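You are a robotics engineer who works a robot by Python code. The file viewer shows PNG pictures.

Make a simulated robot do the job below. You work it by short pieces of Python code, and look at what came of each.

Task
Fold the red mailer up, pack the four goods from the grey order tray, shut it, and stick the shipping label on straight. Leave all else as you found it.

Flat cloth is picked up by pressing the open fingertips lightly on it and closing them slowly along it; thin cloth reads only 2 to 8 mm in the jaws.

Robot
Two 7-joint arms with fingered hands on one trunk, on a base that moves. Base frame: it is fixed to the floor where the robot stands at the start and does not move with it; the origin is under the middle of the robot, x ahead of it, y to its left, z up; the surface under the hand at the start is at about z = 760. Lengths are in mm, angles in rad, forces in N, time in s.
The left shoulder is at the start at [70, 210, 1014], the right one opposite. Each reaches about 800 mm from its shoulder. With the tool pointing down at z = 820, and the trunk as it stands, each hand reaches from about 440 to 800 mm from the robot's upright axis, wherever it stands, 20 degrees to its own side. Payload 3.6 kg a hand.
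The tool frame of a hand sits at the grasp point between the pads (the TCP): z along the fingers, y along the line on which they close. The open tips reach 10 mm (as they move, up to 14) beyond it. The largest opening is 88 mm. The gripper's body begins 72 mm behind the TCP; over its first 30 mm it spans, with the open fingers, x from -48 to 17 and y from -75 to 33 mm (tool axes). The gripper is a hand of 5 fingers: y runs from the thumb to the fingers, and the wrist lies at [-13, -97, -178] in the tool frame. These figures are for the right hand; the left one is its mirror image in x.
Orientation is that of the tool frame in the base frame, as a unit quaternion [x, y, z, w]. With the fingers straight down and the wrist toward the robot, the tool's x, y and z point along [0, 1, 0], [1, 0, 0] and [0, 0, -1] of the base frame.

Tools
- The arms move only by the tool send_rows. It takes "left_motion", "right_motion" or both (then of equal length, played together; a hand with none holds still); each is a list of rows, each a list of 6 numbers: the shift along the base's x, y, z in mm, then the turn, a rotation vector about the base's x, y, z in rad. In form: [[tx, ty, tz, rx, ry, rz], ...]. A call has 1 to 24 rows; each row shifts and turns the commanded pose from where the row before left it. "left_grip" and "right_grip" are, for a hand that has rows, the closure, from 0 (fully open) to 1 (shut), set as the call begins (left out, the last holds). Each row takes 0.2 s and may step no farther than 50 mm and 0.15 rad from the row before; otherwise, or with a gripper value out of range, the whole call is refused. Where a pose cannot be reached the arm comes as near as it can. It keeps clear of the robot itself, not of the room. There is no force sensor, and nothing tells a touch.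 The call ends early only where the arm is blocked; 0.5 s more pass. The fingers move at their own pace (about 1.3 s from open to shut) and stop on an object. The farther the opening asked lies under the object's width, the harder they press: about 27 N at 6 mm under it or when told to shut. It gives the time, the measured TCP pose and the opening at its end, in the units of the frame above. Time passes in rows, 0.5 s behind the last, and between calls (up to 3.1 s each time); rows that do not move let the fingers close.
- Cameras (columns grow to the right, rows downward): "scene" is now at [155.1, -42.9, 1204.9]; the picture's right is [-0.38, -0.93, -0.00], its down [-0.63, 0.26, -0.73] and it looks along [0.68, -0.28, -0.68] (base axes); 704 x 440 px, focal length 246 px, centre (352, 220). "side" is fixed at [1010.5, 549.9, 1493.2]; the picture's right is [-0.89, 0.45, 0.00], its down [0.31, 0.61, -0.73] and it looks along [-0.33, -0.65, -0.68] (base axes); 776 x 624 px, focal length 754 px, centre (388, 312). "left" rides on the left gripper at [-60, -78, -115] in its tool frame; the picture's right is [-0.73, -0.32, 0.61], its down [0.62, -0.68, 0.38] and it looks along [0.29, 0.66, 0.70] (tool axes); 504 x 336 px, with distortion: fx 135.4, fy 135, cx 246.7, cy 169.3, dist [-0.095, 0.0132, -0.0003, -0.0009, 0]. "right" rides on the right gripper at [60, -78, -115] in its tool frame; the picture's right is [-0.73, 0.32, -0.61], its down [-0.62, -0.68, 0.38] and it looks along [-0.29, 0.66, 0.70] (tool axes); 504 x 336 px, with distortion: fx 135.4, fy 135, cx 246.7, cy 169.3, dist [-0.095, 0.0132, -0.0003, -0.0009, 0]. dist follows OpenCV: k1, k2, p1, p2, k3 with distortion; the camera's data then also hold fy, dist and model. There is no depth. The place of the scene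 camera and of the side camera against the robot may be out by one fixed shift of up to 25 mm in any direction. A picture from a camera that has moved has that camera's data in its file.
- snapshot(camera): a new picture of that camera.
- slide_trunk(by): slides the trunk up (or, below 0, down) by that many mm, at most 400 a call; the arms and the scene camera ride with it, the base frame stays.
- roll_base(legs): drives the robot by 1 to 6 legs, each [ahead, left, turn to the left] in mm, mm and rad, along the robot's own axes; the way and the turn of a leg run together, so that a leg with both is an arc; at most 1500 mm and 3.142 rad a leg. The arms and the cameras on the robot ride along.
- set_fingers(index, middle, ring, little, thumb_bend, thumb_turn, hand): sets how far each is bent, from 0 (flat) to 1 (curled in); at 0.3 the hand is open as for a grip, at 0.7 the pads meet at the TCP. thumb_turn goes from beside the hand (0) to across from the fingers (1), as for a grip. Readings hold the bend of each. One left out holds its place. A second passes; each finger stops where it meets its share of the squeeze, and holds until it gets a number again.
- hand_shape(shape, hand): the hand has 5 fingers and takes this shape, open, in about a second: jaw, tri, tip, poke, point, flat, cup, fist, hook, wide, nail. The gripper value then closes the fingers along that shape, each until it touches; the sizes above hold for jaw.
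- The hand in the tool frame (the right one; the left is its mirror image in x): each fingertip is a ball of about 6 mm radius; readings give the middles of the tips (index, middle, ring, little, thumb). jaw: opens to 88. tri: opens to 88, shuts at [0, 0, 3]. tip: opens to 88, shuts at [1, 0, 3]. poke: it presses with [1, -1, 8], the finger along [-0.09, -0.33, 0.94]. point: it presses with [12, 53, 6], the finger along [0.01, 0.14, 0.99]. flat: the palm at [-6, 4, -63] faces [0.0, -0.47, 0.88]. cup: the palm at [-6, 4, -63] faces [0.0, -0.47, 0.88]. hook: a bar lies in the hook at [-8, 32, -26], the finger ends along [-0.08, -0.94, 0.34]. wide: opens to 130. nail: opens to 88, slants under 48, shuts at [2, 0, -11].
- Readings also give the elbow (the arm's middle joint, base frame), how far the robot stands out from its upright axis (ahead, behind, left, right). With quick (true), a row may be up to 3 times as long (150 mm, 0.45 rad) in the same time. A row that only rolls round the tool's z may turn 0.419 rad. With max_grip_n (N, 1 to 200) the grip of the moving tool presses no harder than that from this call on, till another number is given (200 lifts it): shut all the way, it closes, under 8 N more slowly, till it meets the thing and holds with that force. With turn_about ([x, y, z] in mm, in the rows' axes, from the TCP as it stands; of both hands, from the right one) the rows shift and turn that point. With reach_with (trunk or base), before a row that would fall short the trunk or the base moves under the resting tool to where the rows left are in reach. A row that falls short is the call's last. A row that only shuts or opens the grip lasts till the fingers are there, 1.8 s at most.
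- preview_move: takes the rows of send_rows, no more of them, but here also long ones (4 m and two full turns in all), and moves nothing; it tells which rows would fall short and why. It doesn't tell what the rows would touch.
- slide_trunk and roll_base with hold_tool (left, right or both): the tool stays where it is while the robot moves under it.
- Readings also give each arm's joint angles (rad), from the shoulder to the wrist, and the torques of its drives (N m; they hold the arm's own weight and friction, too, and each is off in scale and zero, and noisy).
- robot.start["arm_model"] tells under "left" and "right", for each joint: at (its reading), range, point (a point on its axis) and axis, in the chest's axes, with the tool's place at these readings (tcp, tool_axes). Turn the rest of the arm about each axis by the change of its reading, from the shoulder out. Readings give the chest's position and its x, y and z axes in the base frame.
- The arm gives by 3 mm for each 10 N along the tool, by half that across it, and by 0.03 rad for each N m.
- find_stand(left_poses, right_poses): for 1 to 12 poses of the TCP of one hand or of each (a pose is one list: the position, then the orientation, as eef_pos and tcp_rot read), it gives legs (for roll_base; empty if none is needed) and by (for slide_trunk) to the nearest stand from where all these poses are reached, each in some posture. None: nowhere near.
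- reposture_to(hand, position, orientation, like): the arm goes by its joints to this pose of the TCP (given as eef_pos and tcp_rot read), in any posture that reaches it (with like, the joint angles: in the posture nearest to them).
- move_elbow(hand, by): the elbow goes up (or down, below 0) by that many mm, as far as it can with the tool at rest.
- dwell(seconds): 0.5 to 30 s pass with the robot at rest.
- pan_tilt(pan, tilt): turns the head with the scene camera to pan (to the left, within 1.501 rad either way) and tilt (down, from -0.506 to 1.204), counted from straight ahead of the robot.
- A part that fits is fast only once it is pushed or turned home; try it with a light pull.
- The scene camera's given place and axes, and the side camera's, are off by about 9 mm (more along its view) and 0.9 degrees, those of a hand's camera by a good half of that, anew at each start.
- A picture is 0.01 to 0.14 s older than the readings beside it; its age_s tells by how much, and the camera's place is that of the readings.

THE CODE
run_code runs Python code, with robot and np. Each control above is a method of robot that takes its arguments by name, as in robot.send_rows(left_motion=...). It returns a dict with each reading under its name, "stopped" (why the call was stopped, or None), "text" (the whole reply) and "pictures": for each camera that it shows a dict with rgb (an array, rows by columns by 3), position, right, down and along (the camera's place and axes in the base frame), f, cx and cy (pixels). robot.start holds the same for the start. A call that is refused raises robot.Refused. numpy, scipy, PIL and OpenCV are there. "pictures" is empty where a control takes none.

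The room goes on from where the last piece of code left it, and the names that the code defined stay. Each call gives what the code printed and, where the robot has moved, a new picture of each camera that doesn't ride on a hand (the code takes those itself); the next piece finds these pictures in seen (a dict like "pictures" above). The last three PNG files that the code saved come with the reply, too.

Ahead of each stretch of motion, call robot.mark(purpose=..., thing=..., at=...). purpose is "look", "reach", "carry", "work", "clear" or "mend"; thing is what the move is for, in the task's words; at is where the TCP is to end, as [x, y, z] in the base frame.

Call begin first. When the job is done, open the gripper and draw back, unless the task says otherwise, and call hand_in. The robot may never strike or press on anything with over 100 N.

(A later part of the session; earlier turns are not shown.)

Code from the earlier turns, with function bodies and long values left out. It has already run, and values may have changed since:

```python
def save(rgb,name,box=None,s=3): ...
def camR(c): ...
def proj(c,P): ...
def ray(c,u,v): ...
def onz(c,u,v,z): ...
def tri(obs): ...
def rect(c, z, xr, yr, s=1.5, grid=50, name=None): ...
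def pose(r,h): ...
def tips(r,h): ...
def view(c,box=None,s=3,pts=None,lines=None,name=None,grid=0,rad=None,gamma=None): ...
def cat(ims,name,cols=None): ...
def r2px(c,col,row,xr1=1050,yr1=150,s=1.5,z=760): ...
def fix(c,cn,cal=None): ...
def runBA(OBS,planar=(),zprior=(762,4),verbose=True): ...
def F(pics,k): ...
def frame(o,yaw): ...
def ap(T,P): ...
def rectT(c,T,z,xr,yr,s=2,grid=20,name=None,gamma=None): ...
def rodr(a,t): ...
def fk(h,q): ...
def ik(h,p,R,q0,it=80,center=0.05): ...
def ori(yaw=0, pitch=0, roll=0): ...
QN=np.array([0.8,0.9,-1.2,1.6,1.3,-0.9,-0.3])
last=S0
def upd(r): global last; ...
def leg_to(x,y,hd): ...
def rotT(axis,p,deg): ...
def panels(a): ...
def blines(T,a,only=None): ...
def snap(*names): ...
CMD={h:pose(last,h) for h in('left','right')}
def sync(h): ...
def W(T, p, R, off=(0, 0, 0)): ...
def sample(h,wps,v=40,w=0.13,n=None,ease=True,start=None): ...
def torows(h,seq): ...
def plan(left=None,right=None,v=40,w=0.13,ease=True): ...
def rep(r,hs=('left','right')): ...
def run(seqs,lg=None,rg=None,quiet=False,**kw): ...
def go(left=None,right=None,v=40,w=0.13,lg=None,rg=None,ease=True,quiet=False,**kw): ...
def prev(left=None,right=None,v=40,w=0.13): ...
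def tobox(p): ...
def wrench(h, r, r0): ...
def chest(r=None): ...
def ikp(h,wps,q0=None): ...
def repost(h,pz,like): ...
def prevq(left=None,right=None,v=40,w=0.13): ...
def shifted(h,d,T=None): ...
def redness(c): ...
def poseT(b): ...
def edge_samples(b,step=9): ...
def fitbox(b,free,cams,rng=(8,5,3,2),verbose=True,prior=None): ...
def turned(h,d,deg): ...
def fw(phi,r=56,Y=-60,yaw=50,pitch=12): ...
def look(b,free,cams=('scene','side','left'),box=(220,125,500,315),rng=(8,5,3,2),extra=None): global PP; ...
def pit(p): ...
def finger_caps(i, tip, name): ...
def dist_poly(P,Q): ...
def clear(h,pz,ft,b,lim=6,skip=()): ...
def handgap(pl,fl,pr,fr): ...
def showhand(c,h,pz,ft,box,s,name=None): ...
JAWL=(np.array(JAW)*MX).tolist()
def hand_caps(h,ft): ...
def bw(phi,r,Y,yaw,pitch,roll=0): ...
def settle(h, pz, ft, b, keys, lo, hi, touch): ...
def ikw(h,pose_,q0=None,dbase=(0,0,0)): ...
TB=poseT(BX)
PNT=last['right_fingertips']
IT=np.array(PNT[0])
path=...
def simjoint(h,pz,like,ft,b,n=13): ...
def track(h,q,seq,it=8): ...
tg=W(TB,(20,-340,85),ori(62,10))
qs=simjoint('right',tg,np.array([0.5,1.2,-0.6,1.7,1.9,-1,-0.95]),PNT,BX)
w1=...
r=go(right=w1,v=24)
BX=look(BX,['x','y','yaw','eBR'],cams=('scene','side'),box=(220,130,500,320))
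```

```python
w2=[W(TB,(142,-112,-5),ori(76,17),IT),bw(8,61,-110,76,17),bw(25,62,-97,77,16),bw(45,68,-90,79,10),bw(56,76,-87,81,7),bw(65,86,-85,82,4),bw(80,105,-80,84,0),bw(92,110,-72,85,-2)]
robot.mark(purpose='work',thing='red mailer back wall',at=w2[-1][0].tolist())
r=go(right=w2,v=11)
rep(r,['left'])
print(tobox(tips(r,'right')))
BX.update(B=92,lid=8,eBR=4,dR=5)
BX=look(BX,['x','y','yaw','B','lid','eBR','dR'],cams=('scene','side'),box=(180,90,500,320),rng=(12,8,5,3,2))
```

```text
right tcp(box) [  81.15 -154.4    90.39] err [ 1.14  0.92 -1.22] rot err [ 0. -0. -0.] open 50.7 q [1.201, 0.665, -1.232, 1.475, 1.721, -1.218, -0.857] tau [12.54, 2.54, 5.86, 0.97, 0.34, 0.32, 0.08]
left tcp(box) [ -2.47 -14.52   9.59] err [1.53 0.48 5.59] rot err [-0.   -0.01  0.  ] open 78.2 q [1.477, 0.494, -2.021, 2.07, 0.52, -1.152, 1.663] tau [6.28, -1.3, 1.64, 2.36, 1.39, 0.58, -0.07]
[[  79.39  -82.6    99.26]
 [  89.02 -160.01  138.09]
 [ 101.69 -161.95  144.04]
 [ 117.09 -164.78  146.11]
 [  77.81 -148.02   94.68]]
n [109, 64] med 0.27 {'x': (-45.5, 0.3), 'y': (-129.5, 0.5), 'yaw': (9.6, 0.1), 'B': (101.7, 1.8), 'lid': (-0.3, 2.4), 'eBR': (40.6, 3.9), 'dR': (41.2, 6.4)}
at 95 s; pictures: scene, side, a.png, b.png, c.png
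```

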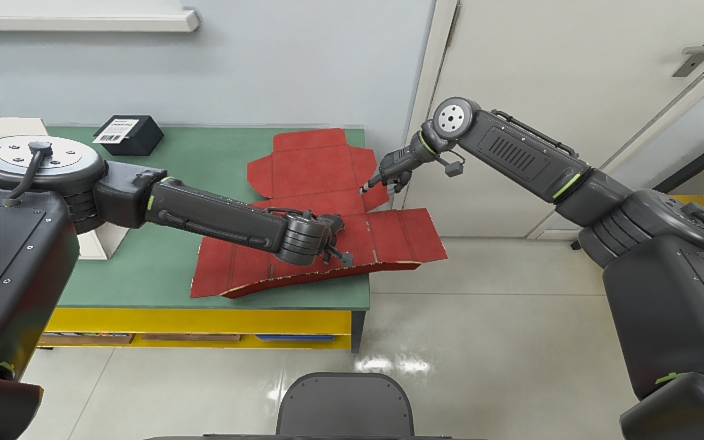

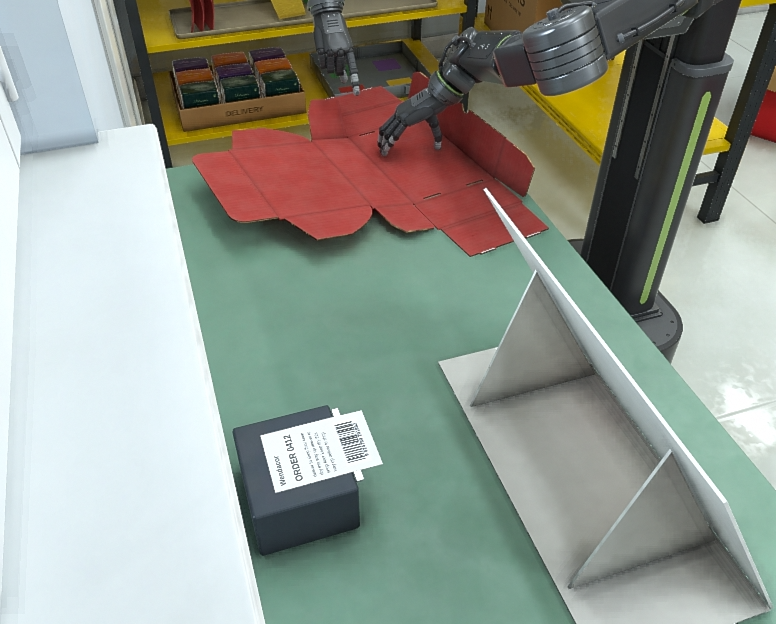

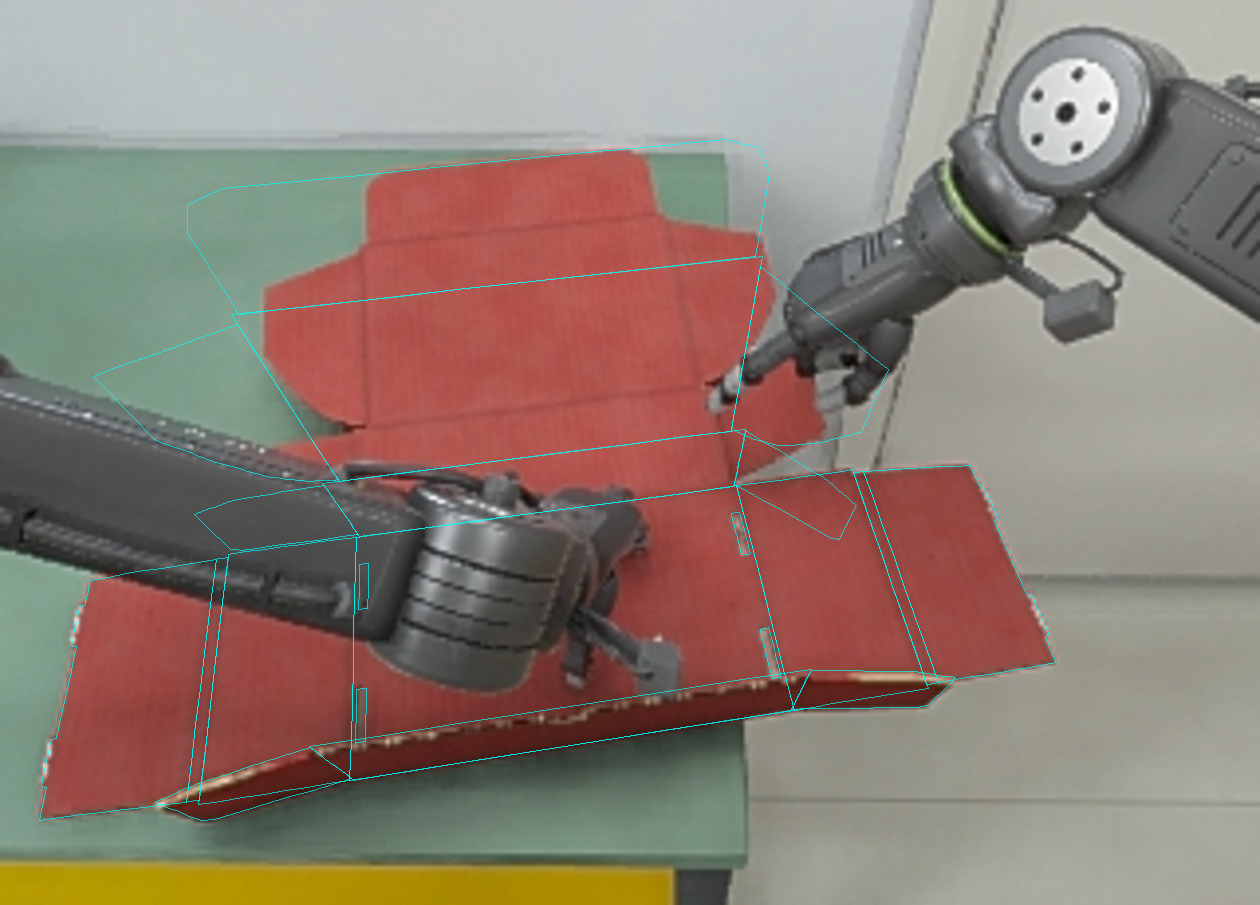

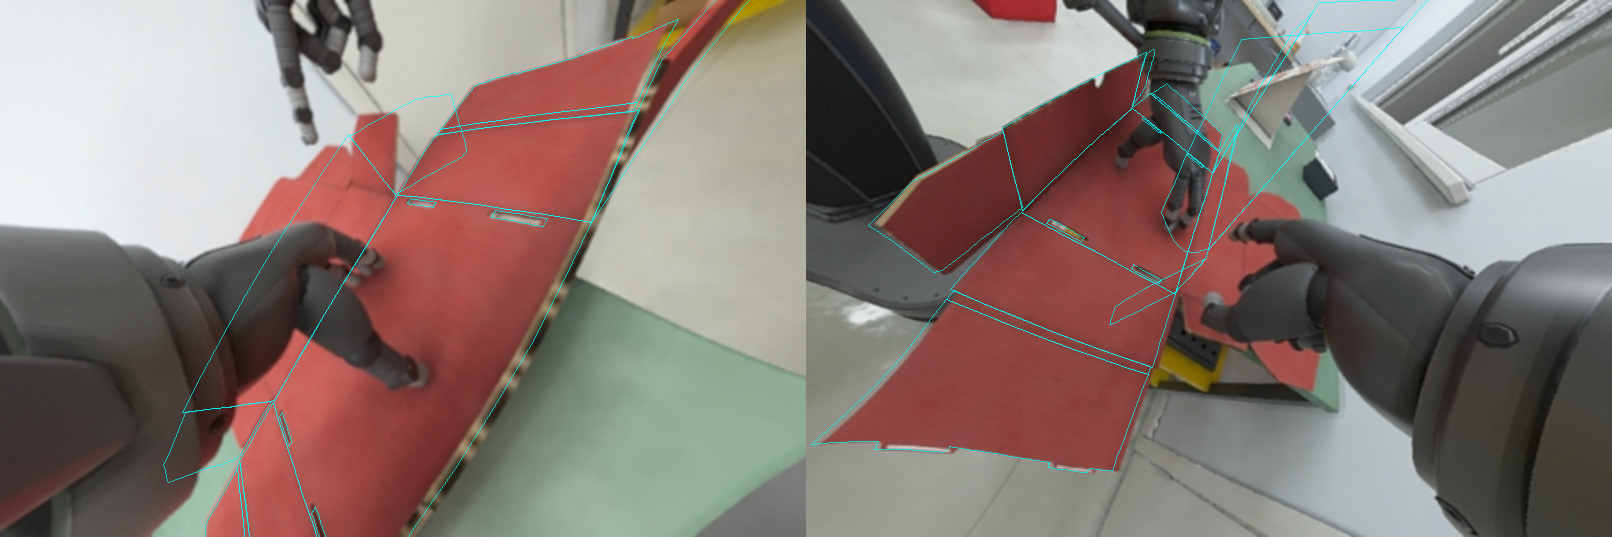

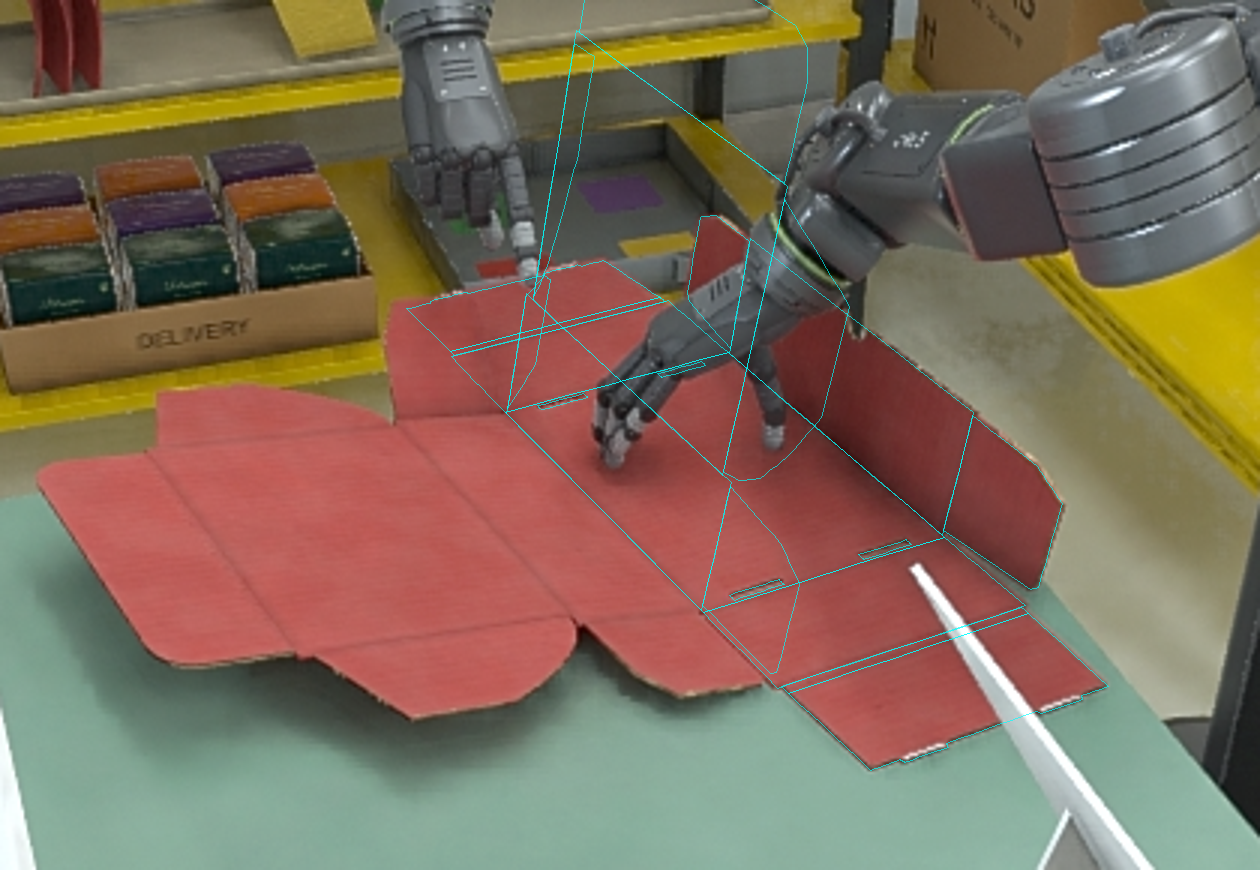

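```python
print(last['right_bend'],last['right_fingertips'],last['left_bend'])
BX.update(B=12,lid=-3,eBR=20,dR=0)
BX=look(BX,['x','y','yaw','B','lid','tuck','eBR','dR','F'],cams=('scene','side','left'),box=(180,90,500,320),rng=(12,8,5,3,2))
print(last['text'])
```

```text
[0.11, 1.0, 1.0, 0.99, 0.78, 0.98] [[8.2, 71.0, -11.3], [-8.4, -6.5, -47.5], [-21.2, -7.5, -53.4], [-36.8, -9.0, -55.4], [3.9, 5.9, -4.5]] [0.3, 0.28, 0.3, 0.3, 0.38, 0.97]
n [176, 127, 119] med 0.38 {'x': (-45.1, 0.3), 'y': (-128.9, 0.4), 'yaw': (9.6, 0.1), 'B': (12.2, 0.7), 'lid': (-3.1, 1.2), 'tuck': (0.3, 1.8), 'eBR': (44.7, 1.0), 'dR': (1.2, 1.1), 'F': (80.3, 0.3)}
clock: 94.6
left_eef_pos: [402.5, -541.5, 769.8]
left_tcp_rot: [0.846, 0.533, 0.005, 0.005]
left_opening: 78.2
left_shape: jaw
left_bend: [0.3, 0.28, 0.3, 0.3, 0.38, 0.97]
left_fingertips: [[-5.2, 49.5, 1.4], [9.1, 52.4, 1.6], [23.5, 49.8, 0.1], [36.7, 48.0, -16.2], [-0.2, -46.3, 0.9]]
left_joint angles: [1.477, 0.494, -2.021, 2.07, 0.52, -1.152, 1.663]
left_joint torques: [6.28, -1.3, 1.64, 2.36, 1.39, 0.58, -0.07]
left_elbow: [353.0, -221.4, 1069.8]
right_eef_pos: [472.0, -688.9, 850.6]
right_tcp_rot: [0.094, 0.995, -0.017, -0.001]
right_opening: 50.7
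right_shape: fingers
right_bend: [0.11, 1.0, 1.0, 0.99, 0.78, 0.98]
right_fingertips: [[8.2, 71.0, -11.3], [-8.4, -6.5, -47.5], [-21.2, -7.5, -53.4], [-36.8, -9.0, -55.4], [3.9, 5.9, -4.5]]
right_joint angles: [1.201, 0.665, -1.232, 1.475, 1.721, -1.218, -0.857]
right_joint torques: [12.54, 2.54, 5.86, 0.97, 0.34, 0.32, 0.08]
right_elbow: [208.9, -918.4, 1019.5]
right joints allow a turn about the tool's z of: [3.142, -0.698]
trunk travel left (down, up): [-641.0, 299.0]
robot x, y, heading: [-43.1, -497.6, -0.158]
stands out: [601.0, 267.0, 402.0, 453.0]
chest position: [-41.1, -498.2, 1105.3]
chest axes: [[0.9877, -0.1566, -0.0023], [0.1566, 0.9877, 0.0001], [0.0023, -0.0005, 1.0]]
head pan, tilt: [-0.002, 0.949]
at 97 s; pictures: a.png, b.png, c.png
```

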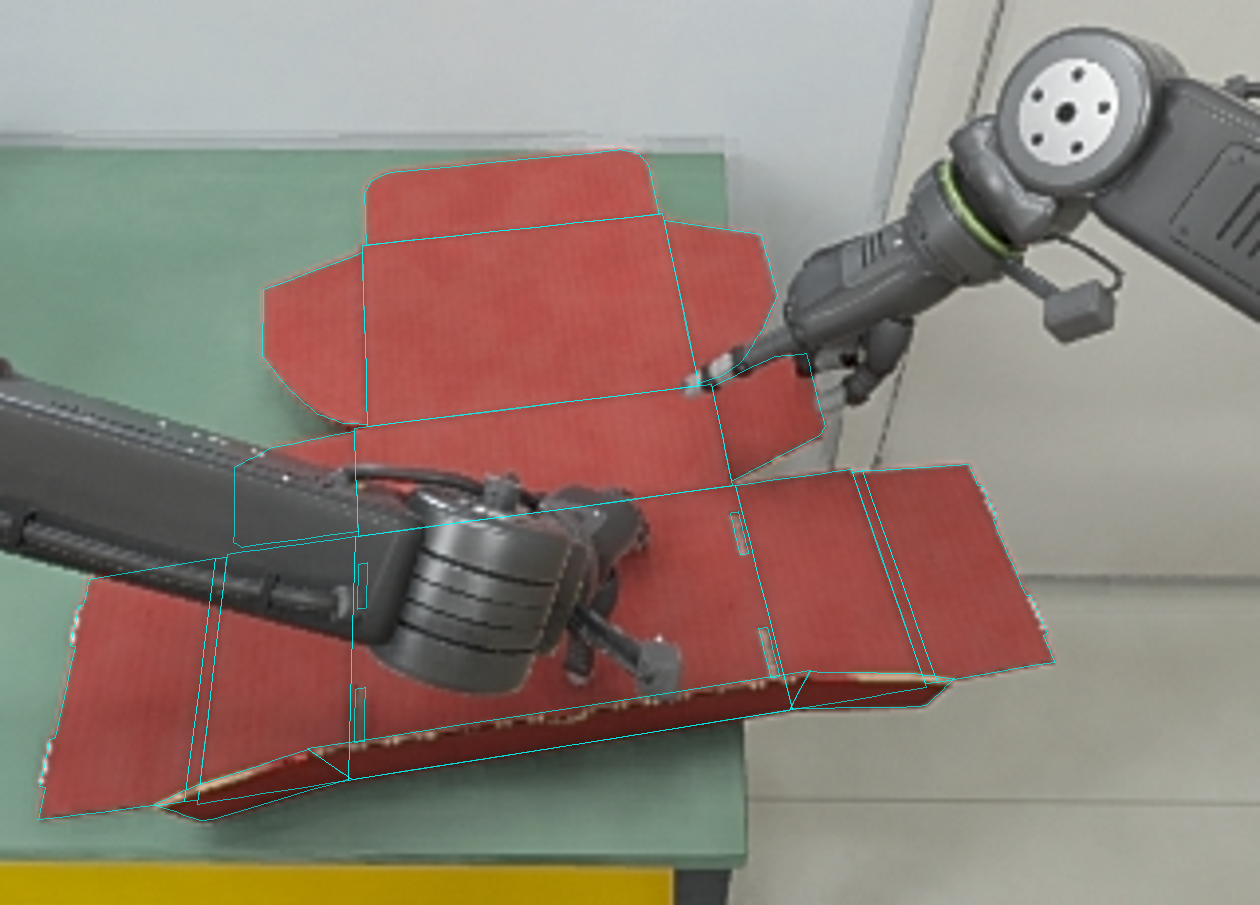

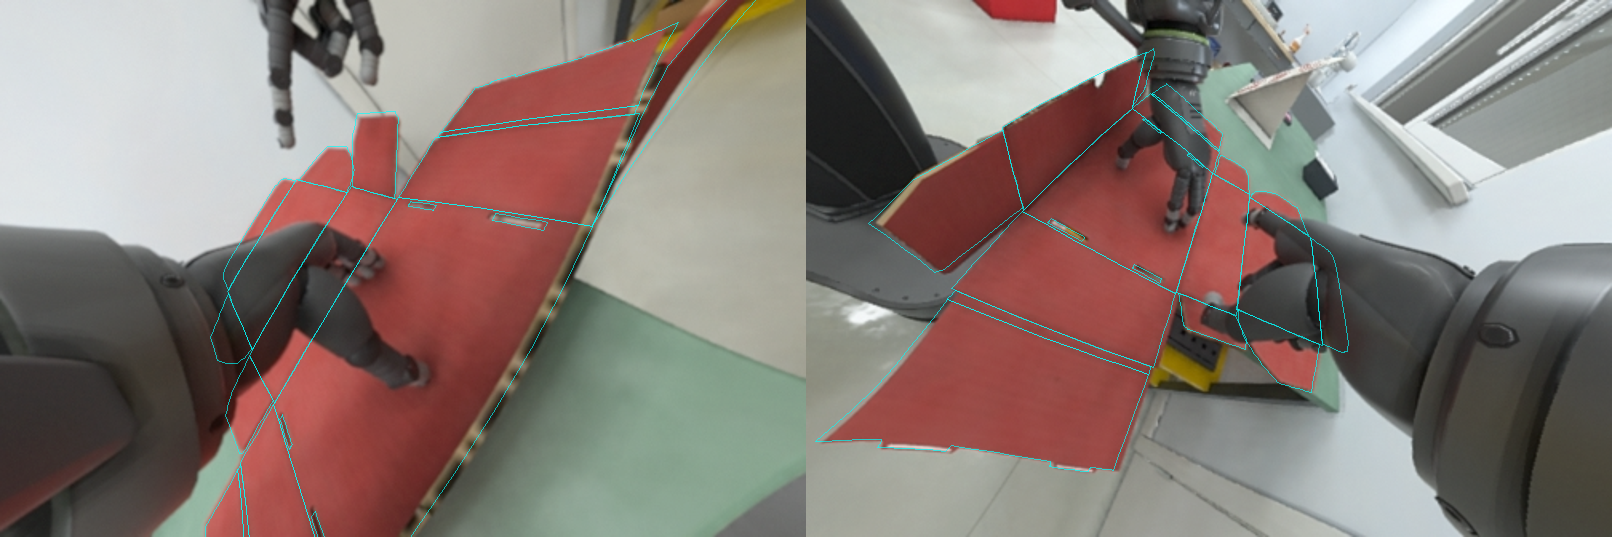

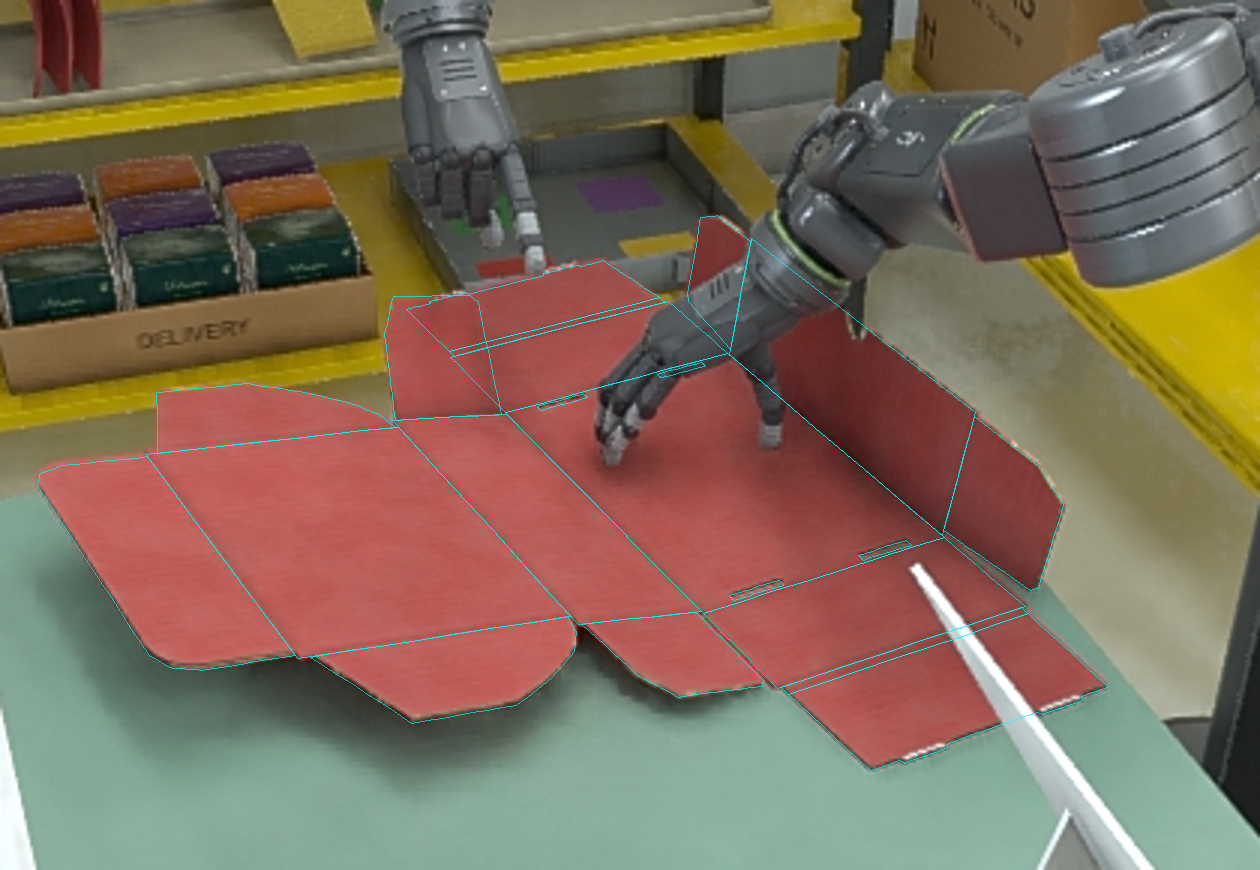

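```python
BX.update(tuck=0,dR=0); TB=poseT(BX); sync('right')
FL=[[9.6,82,-21],[-8.3,89,-16.2],[-26.9,82.2,-20.9],[-47.2,64.7,-32.8],[3.9,5.9,-4.5]]; IT=np.array(FL[0])
print('left now',tobox(CMD['left'][0]))
Lh=W(TB,(-10,-22,10),ori(-20,0))
path=[(None,W(TB,(105,-190,125),ori(70,2),IT)),(None,W(TB,(175,-235,75),ori(62,10),IT)),(None,W(TB,(192,-222,13),ori(60,16),IT)),
 (0,W(TB,(200,-160,11),ori(61,17),IT)),(0,W(TB,(203,-102,11),ori(62,17),IT)),(0,bw(23,122,-100,64,16)),(0,bw(27,122,-70,66,15)),(0,bw(45,122,-70,72,10)),(0,bw(65,122,-70,78,4)),(0,bw(85,122,-70,82,0)),(0,bw(104,120,-70,82,-5)),(0,bw(120,110,-70,80,-12)),(0,bw(134,98,-70,76,-18))]
for i,(f_,pz) in enumerate(path):
    q,ep,er,mg,pts=ikw('right',pz,QN); b=dict(BX,lid=0); s=''
    if f_ is not None:
        for _ in range(3):
            th,k,n=settle('right',pz,FL,b,'B',12,175,['B','lid']); b['B']=th; b['lid']=min(18,.3*.5*th) if th>13 else -3
        s=f'B={th} lid={b["lid"]:.0f} by {k}:{n}'
        a,_,n=settle('right',pz,FL,b,'dR',0,100,['dR']); b['dR']=a; s+=f' dR={a}({n})'
    print(f'ep{ep:3.0f} mg{mg:5.2f}',s,'||',clear('right',pz,FL,b,skip=('B','lid','dR') if f_ is not None else ()),'|| left:',clear('left',Lh,JAWL,b,lim=12,skip=('base',)))
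print(prevq(right=[p for _,p in path]))
```

```text
left now [ -2.39 -27.83   4.  ]
ep  0 mg 0.26  ||  || left: bench:middle 1
ep  0 mg 0.21  ||  || left: bench:middle 1
ep 10 mg 0.07  ||  || left: bench:middle 1
ep  0 mg 0.16 B=12 lid=-3 by None:None dR=0(None) ||  || left: bench:middle 1
ep  0 mg 0.35 B=12 lid=-3 by None:None dR=101.0(index) || bench:middle 2 || left: bench:middle 1
ep  0 mg 0.36 B=30.0 lid=4 by lid:index dR=52.0(index) ||  || left: bench:middle 1
ep  0 mg 0.37 B=42.0 lid=6 by lid:index dR=31.0(palm) ||  || left: bench:middle 1
ep  0 mg 0.31 B=58.0 lid=9 by lid:index dR=27.0(palm) ||  || left: bench:middle 1
ep  0 mg 0.27 B=73.0 lid=11 by lid:index dR=18.0(palm) ||  || left: bench:middle 1
ep  0 mg 0.27 B=87.0 lid=13 by lid:index dR=10.0(palm) ||  || left: bench:middle 1
ep  0 mg 0.31 B=103.0 lid=15 by lid:index dR=15.0(thumb) ||  || left: bench:middle 1
ep  0 mg 0.32 B=119.0 lid=18 by lid:index dR=11.0(thumb) ||  || left: B:ring 4 | lid:wristj -26 | tuck:wristj -42 | bench:middle 1
ep  0 mg 0.32 B=136.0 lid=18 by lid:index dR=0(None) ||  || left: B:middle -9 | lid:palm -13 | tuck:cam -6 | bench:middle 1
19 rows: right hand would fall short: row 7 (row 7: the arm is stretched; short by 5.0 mm and 0.0 rad; another posture of the arm reaches the last pose; with reach_with the robot looks for a place from which t
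at 99 s; pictures: scene, side
```

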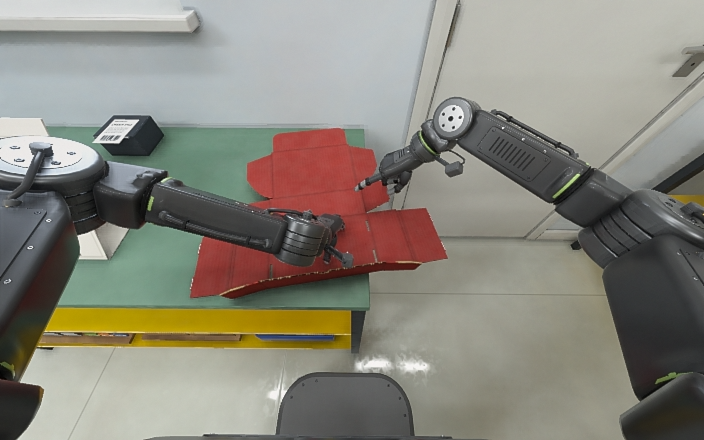

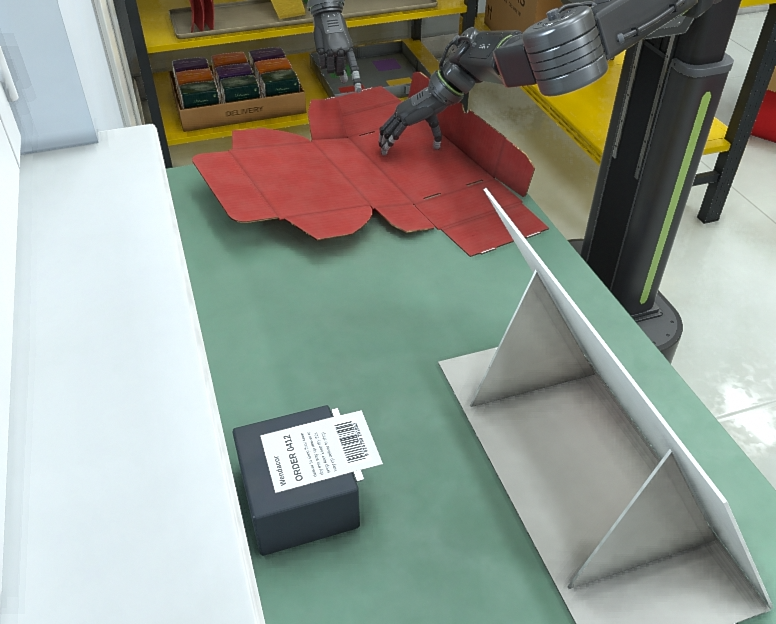

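```python
ent=W(TB,(190,-192,13),ori(59,17),IT)
wr=[W(TB,(105,-190,125),ori(70,2),IT),W(TB,(170,-205,90),ori(61,10),IT),W(TB,(186,-198,45),ori(59,15),IT),ent]
for pz in sample('right',wr,v=12):
    s=clear('right',pz,FL,BX,lim=8)
    if s: print(s)
print(prevq(right=wr+[p for _,p in path[3:]]))
robot.mark(purpose='mend',thing='red mailer back wall',at=ent[0].tolist())
r=upd(robot.set_fingers(hand='right',index=0.0,middle=0.0,ring=0.0,little=0.0)); print(r['right_bend'])
cur=tobox(CMD['left'][0]); RL=TB[:3,:3].T@CMD['left'][1]
wl=[W(TB,(cur[0],cur[1],20),RL),W(TB,(-10,-22,20),ori(-20,0)),W(TB,(-10,-22,2),ori(-20,0))]
r=go(left=wl,right=wr[:3],v=22,max_grip_n=200)
print(r['right_bend'],r['right_fingertips'],r['left_bend'])
BX=look(BX,['x','y','yaw','B','lid','eBR'],cams=('scene','side'),box=(180,90,500,320))
```

```text
18 rows: every row is in reach
[0.0, 0.89, 0.9, 0.93, 0.78, 0.98]
left tcp(box) [ -9.11 -21.48  10.69] err [0.89 0.52 8.69] rot err [-0.01 -0.03  0.  ] open 86.6 q [1.438, 0.487, -1.997, 2.101, 0.499, -1.278, 1.763] tau [5.53, -0.21, 0.71, -0.54, 1.41, 0.18, -0.09]
right tcp(box) [ 154.88 -267.22    4.19] err [-1.35 -1.04  0.7 ] rot err [-0.  0.  0.] open 67.5 q [1.031, 0.499, -1.009, 0.742, 1.951, -1.066, -1.375] tau [14.3, 4.03, 3.09, 2.28, 0.54, 0.29, 0.07]
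[0.0, 0.11, 0.15, 0.25, 0.83, 0.86] [[9.3, 80.8, -20.5], [-9.1, 77.5, -8.2], [-25.7, 68.1, -12.1], [-42.8, 51.1, -23.1], [1.4, 0.8, 0.6]] [0.3, 0.31, 0.3, 0.3, 0.29, 0.97]
n [183, 131] med 0.27 {'x': (-45.1, 0.2), 'y': (-129.5, 0.4), 'yaw': (9.6, 0.1), 'B': (14.1, 0.6), 'lid': (-3.6, 0.8), 'eBR': (43.9, 1.6)}
at 105 s; pictures: scene, side, a.png, b.png, c.png
```

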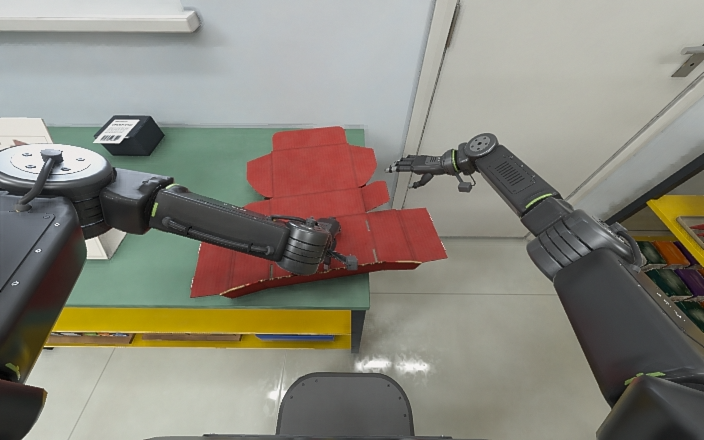

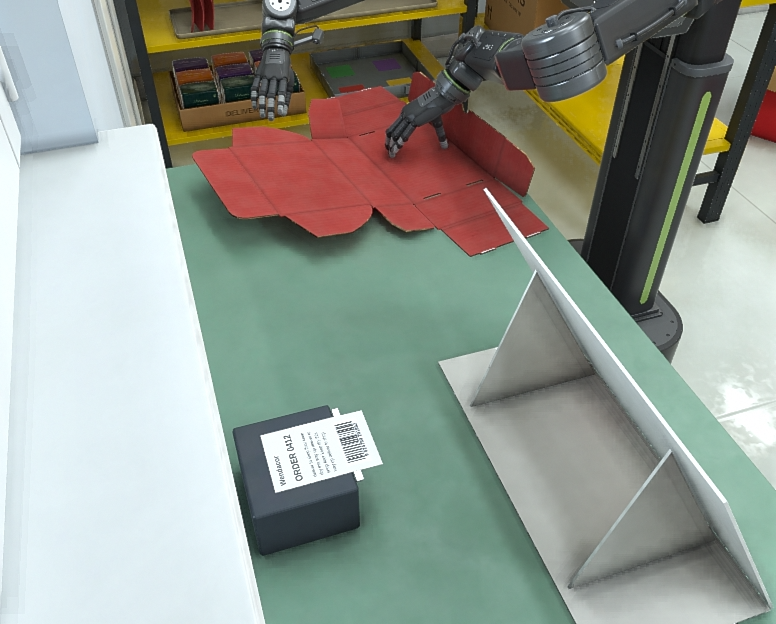

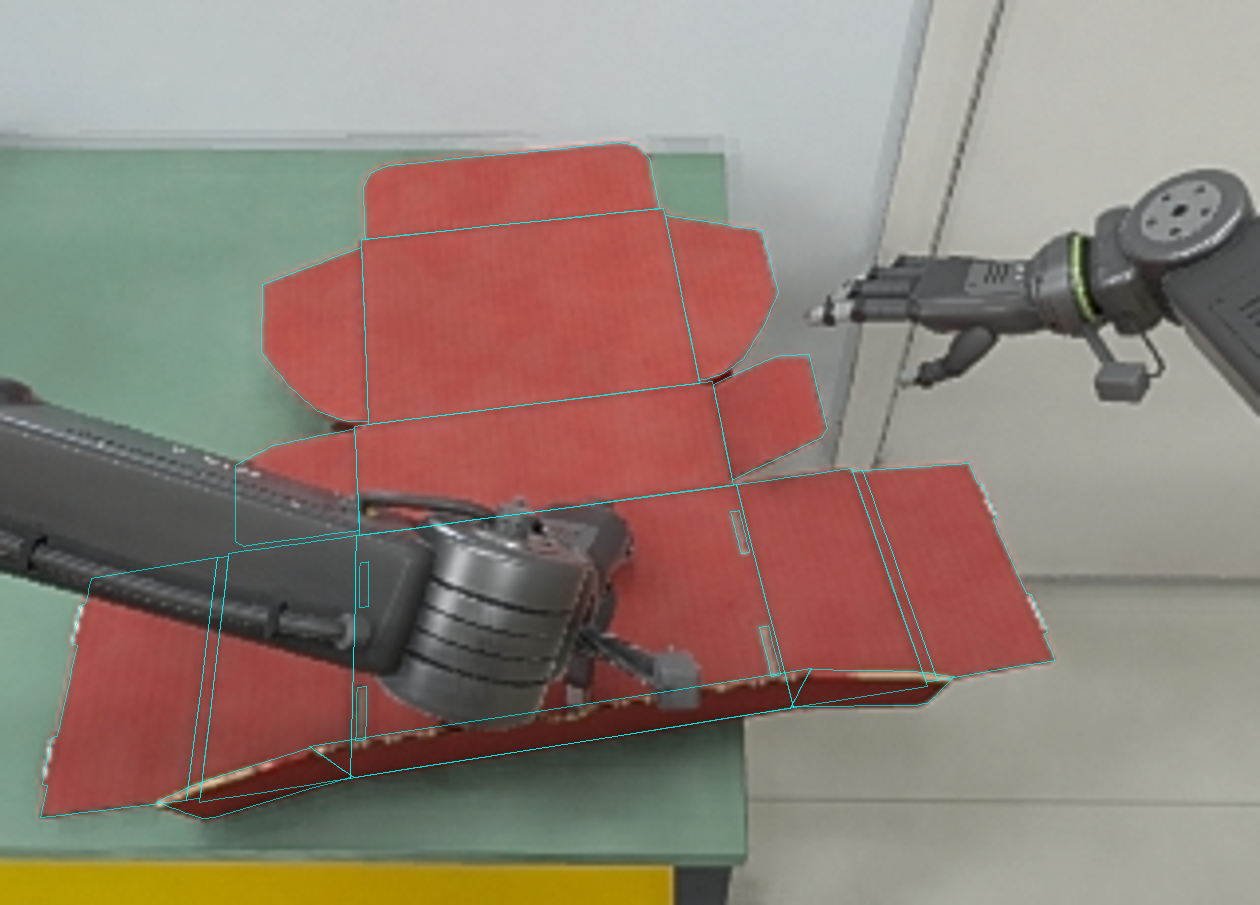

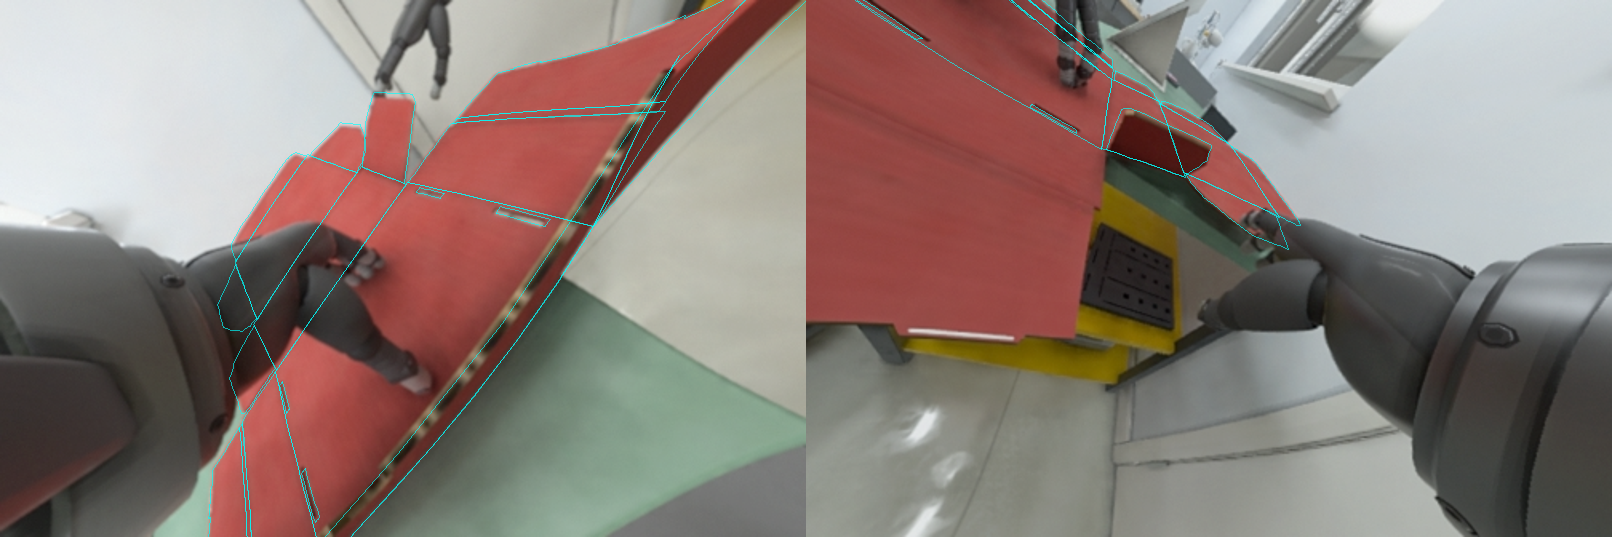

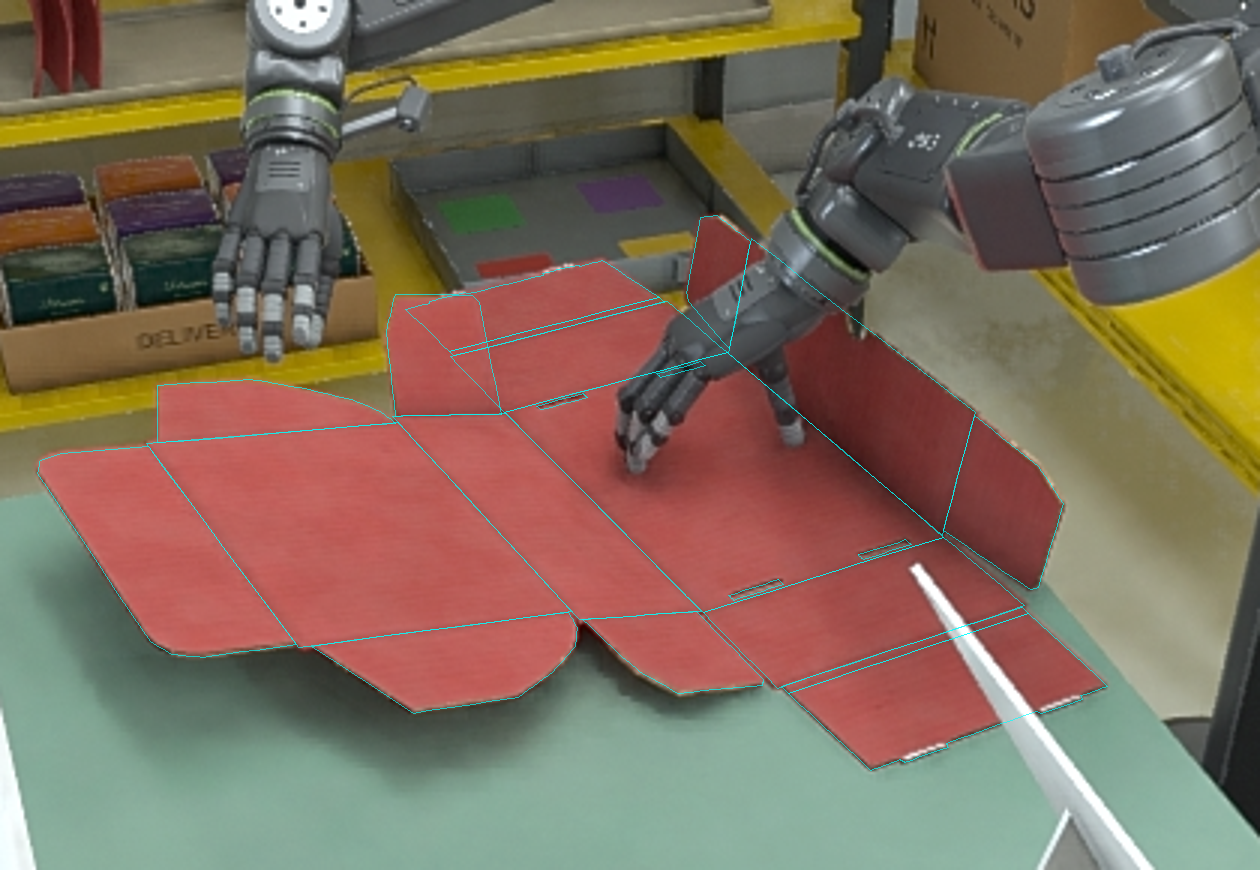

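```python
TB=poseT(BX)
w1=[W(TB,(190,-192,12),ori(59,17),IT),W(TB,(198,-160,12),ori(61,17),IT),W(TB,(203,-104,13),ori(62,17),IT),bw(23,122,-100,64,15),bw(28,122,-70,66,14)]
robot.mark(purpose='work',thing='red mailer back wall',at=bw(104,120,-70,82,-5)[0].tolist())
r=go(right=w1,v=15)
print(r['right_bend'],tobox(tips(r,'right')))
BX.update(B=40,lid=2,dR=15)
BX=look(BX,['x','y','yaw','B','lid','eBR','dR'],cams=('scene','side'),box=(180,60,500,320),rng=(14,10,8,5,3,2))
```

```text
right tcp(box) [ 167.85 -144.69   16.89] err [ 0.15 -2.74 -0.17] rot err [0.01 0.   0.01] open 67.6 q [1.082, 0.344, -1.119, 0.826, 1.89, -0.997, -1.23] tau [15.63, -0.64, 4.12, 3.57, 1.11, 0.05, 0.05]
[0.0, 0.0, 0.0, 0.01, 0.84, 0.84] [[ 184.26  -72.66   57.72]
 [ 209.55  -73.45   54.64]
 [ 223.89  -87.12   57.15]
 [ 231.93 -114.66   61.55]
 [ 165.62 -142.05   16.99]]
n [173, 154] med 0.31 {'x': (-43.0, 0.3), 'y': (-123.5, 0.5), 'yaw': (15.2, 0.1), 'B': (48.7, 0.5), 'lid': (-2.0, 0.7), 'eBR': (44.1, 2.2), 'dR': (27.5, 1.5)}
at 109 s; pictures: scene, side, a.png, b.png, c.png
```

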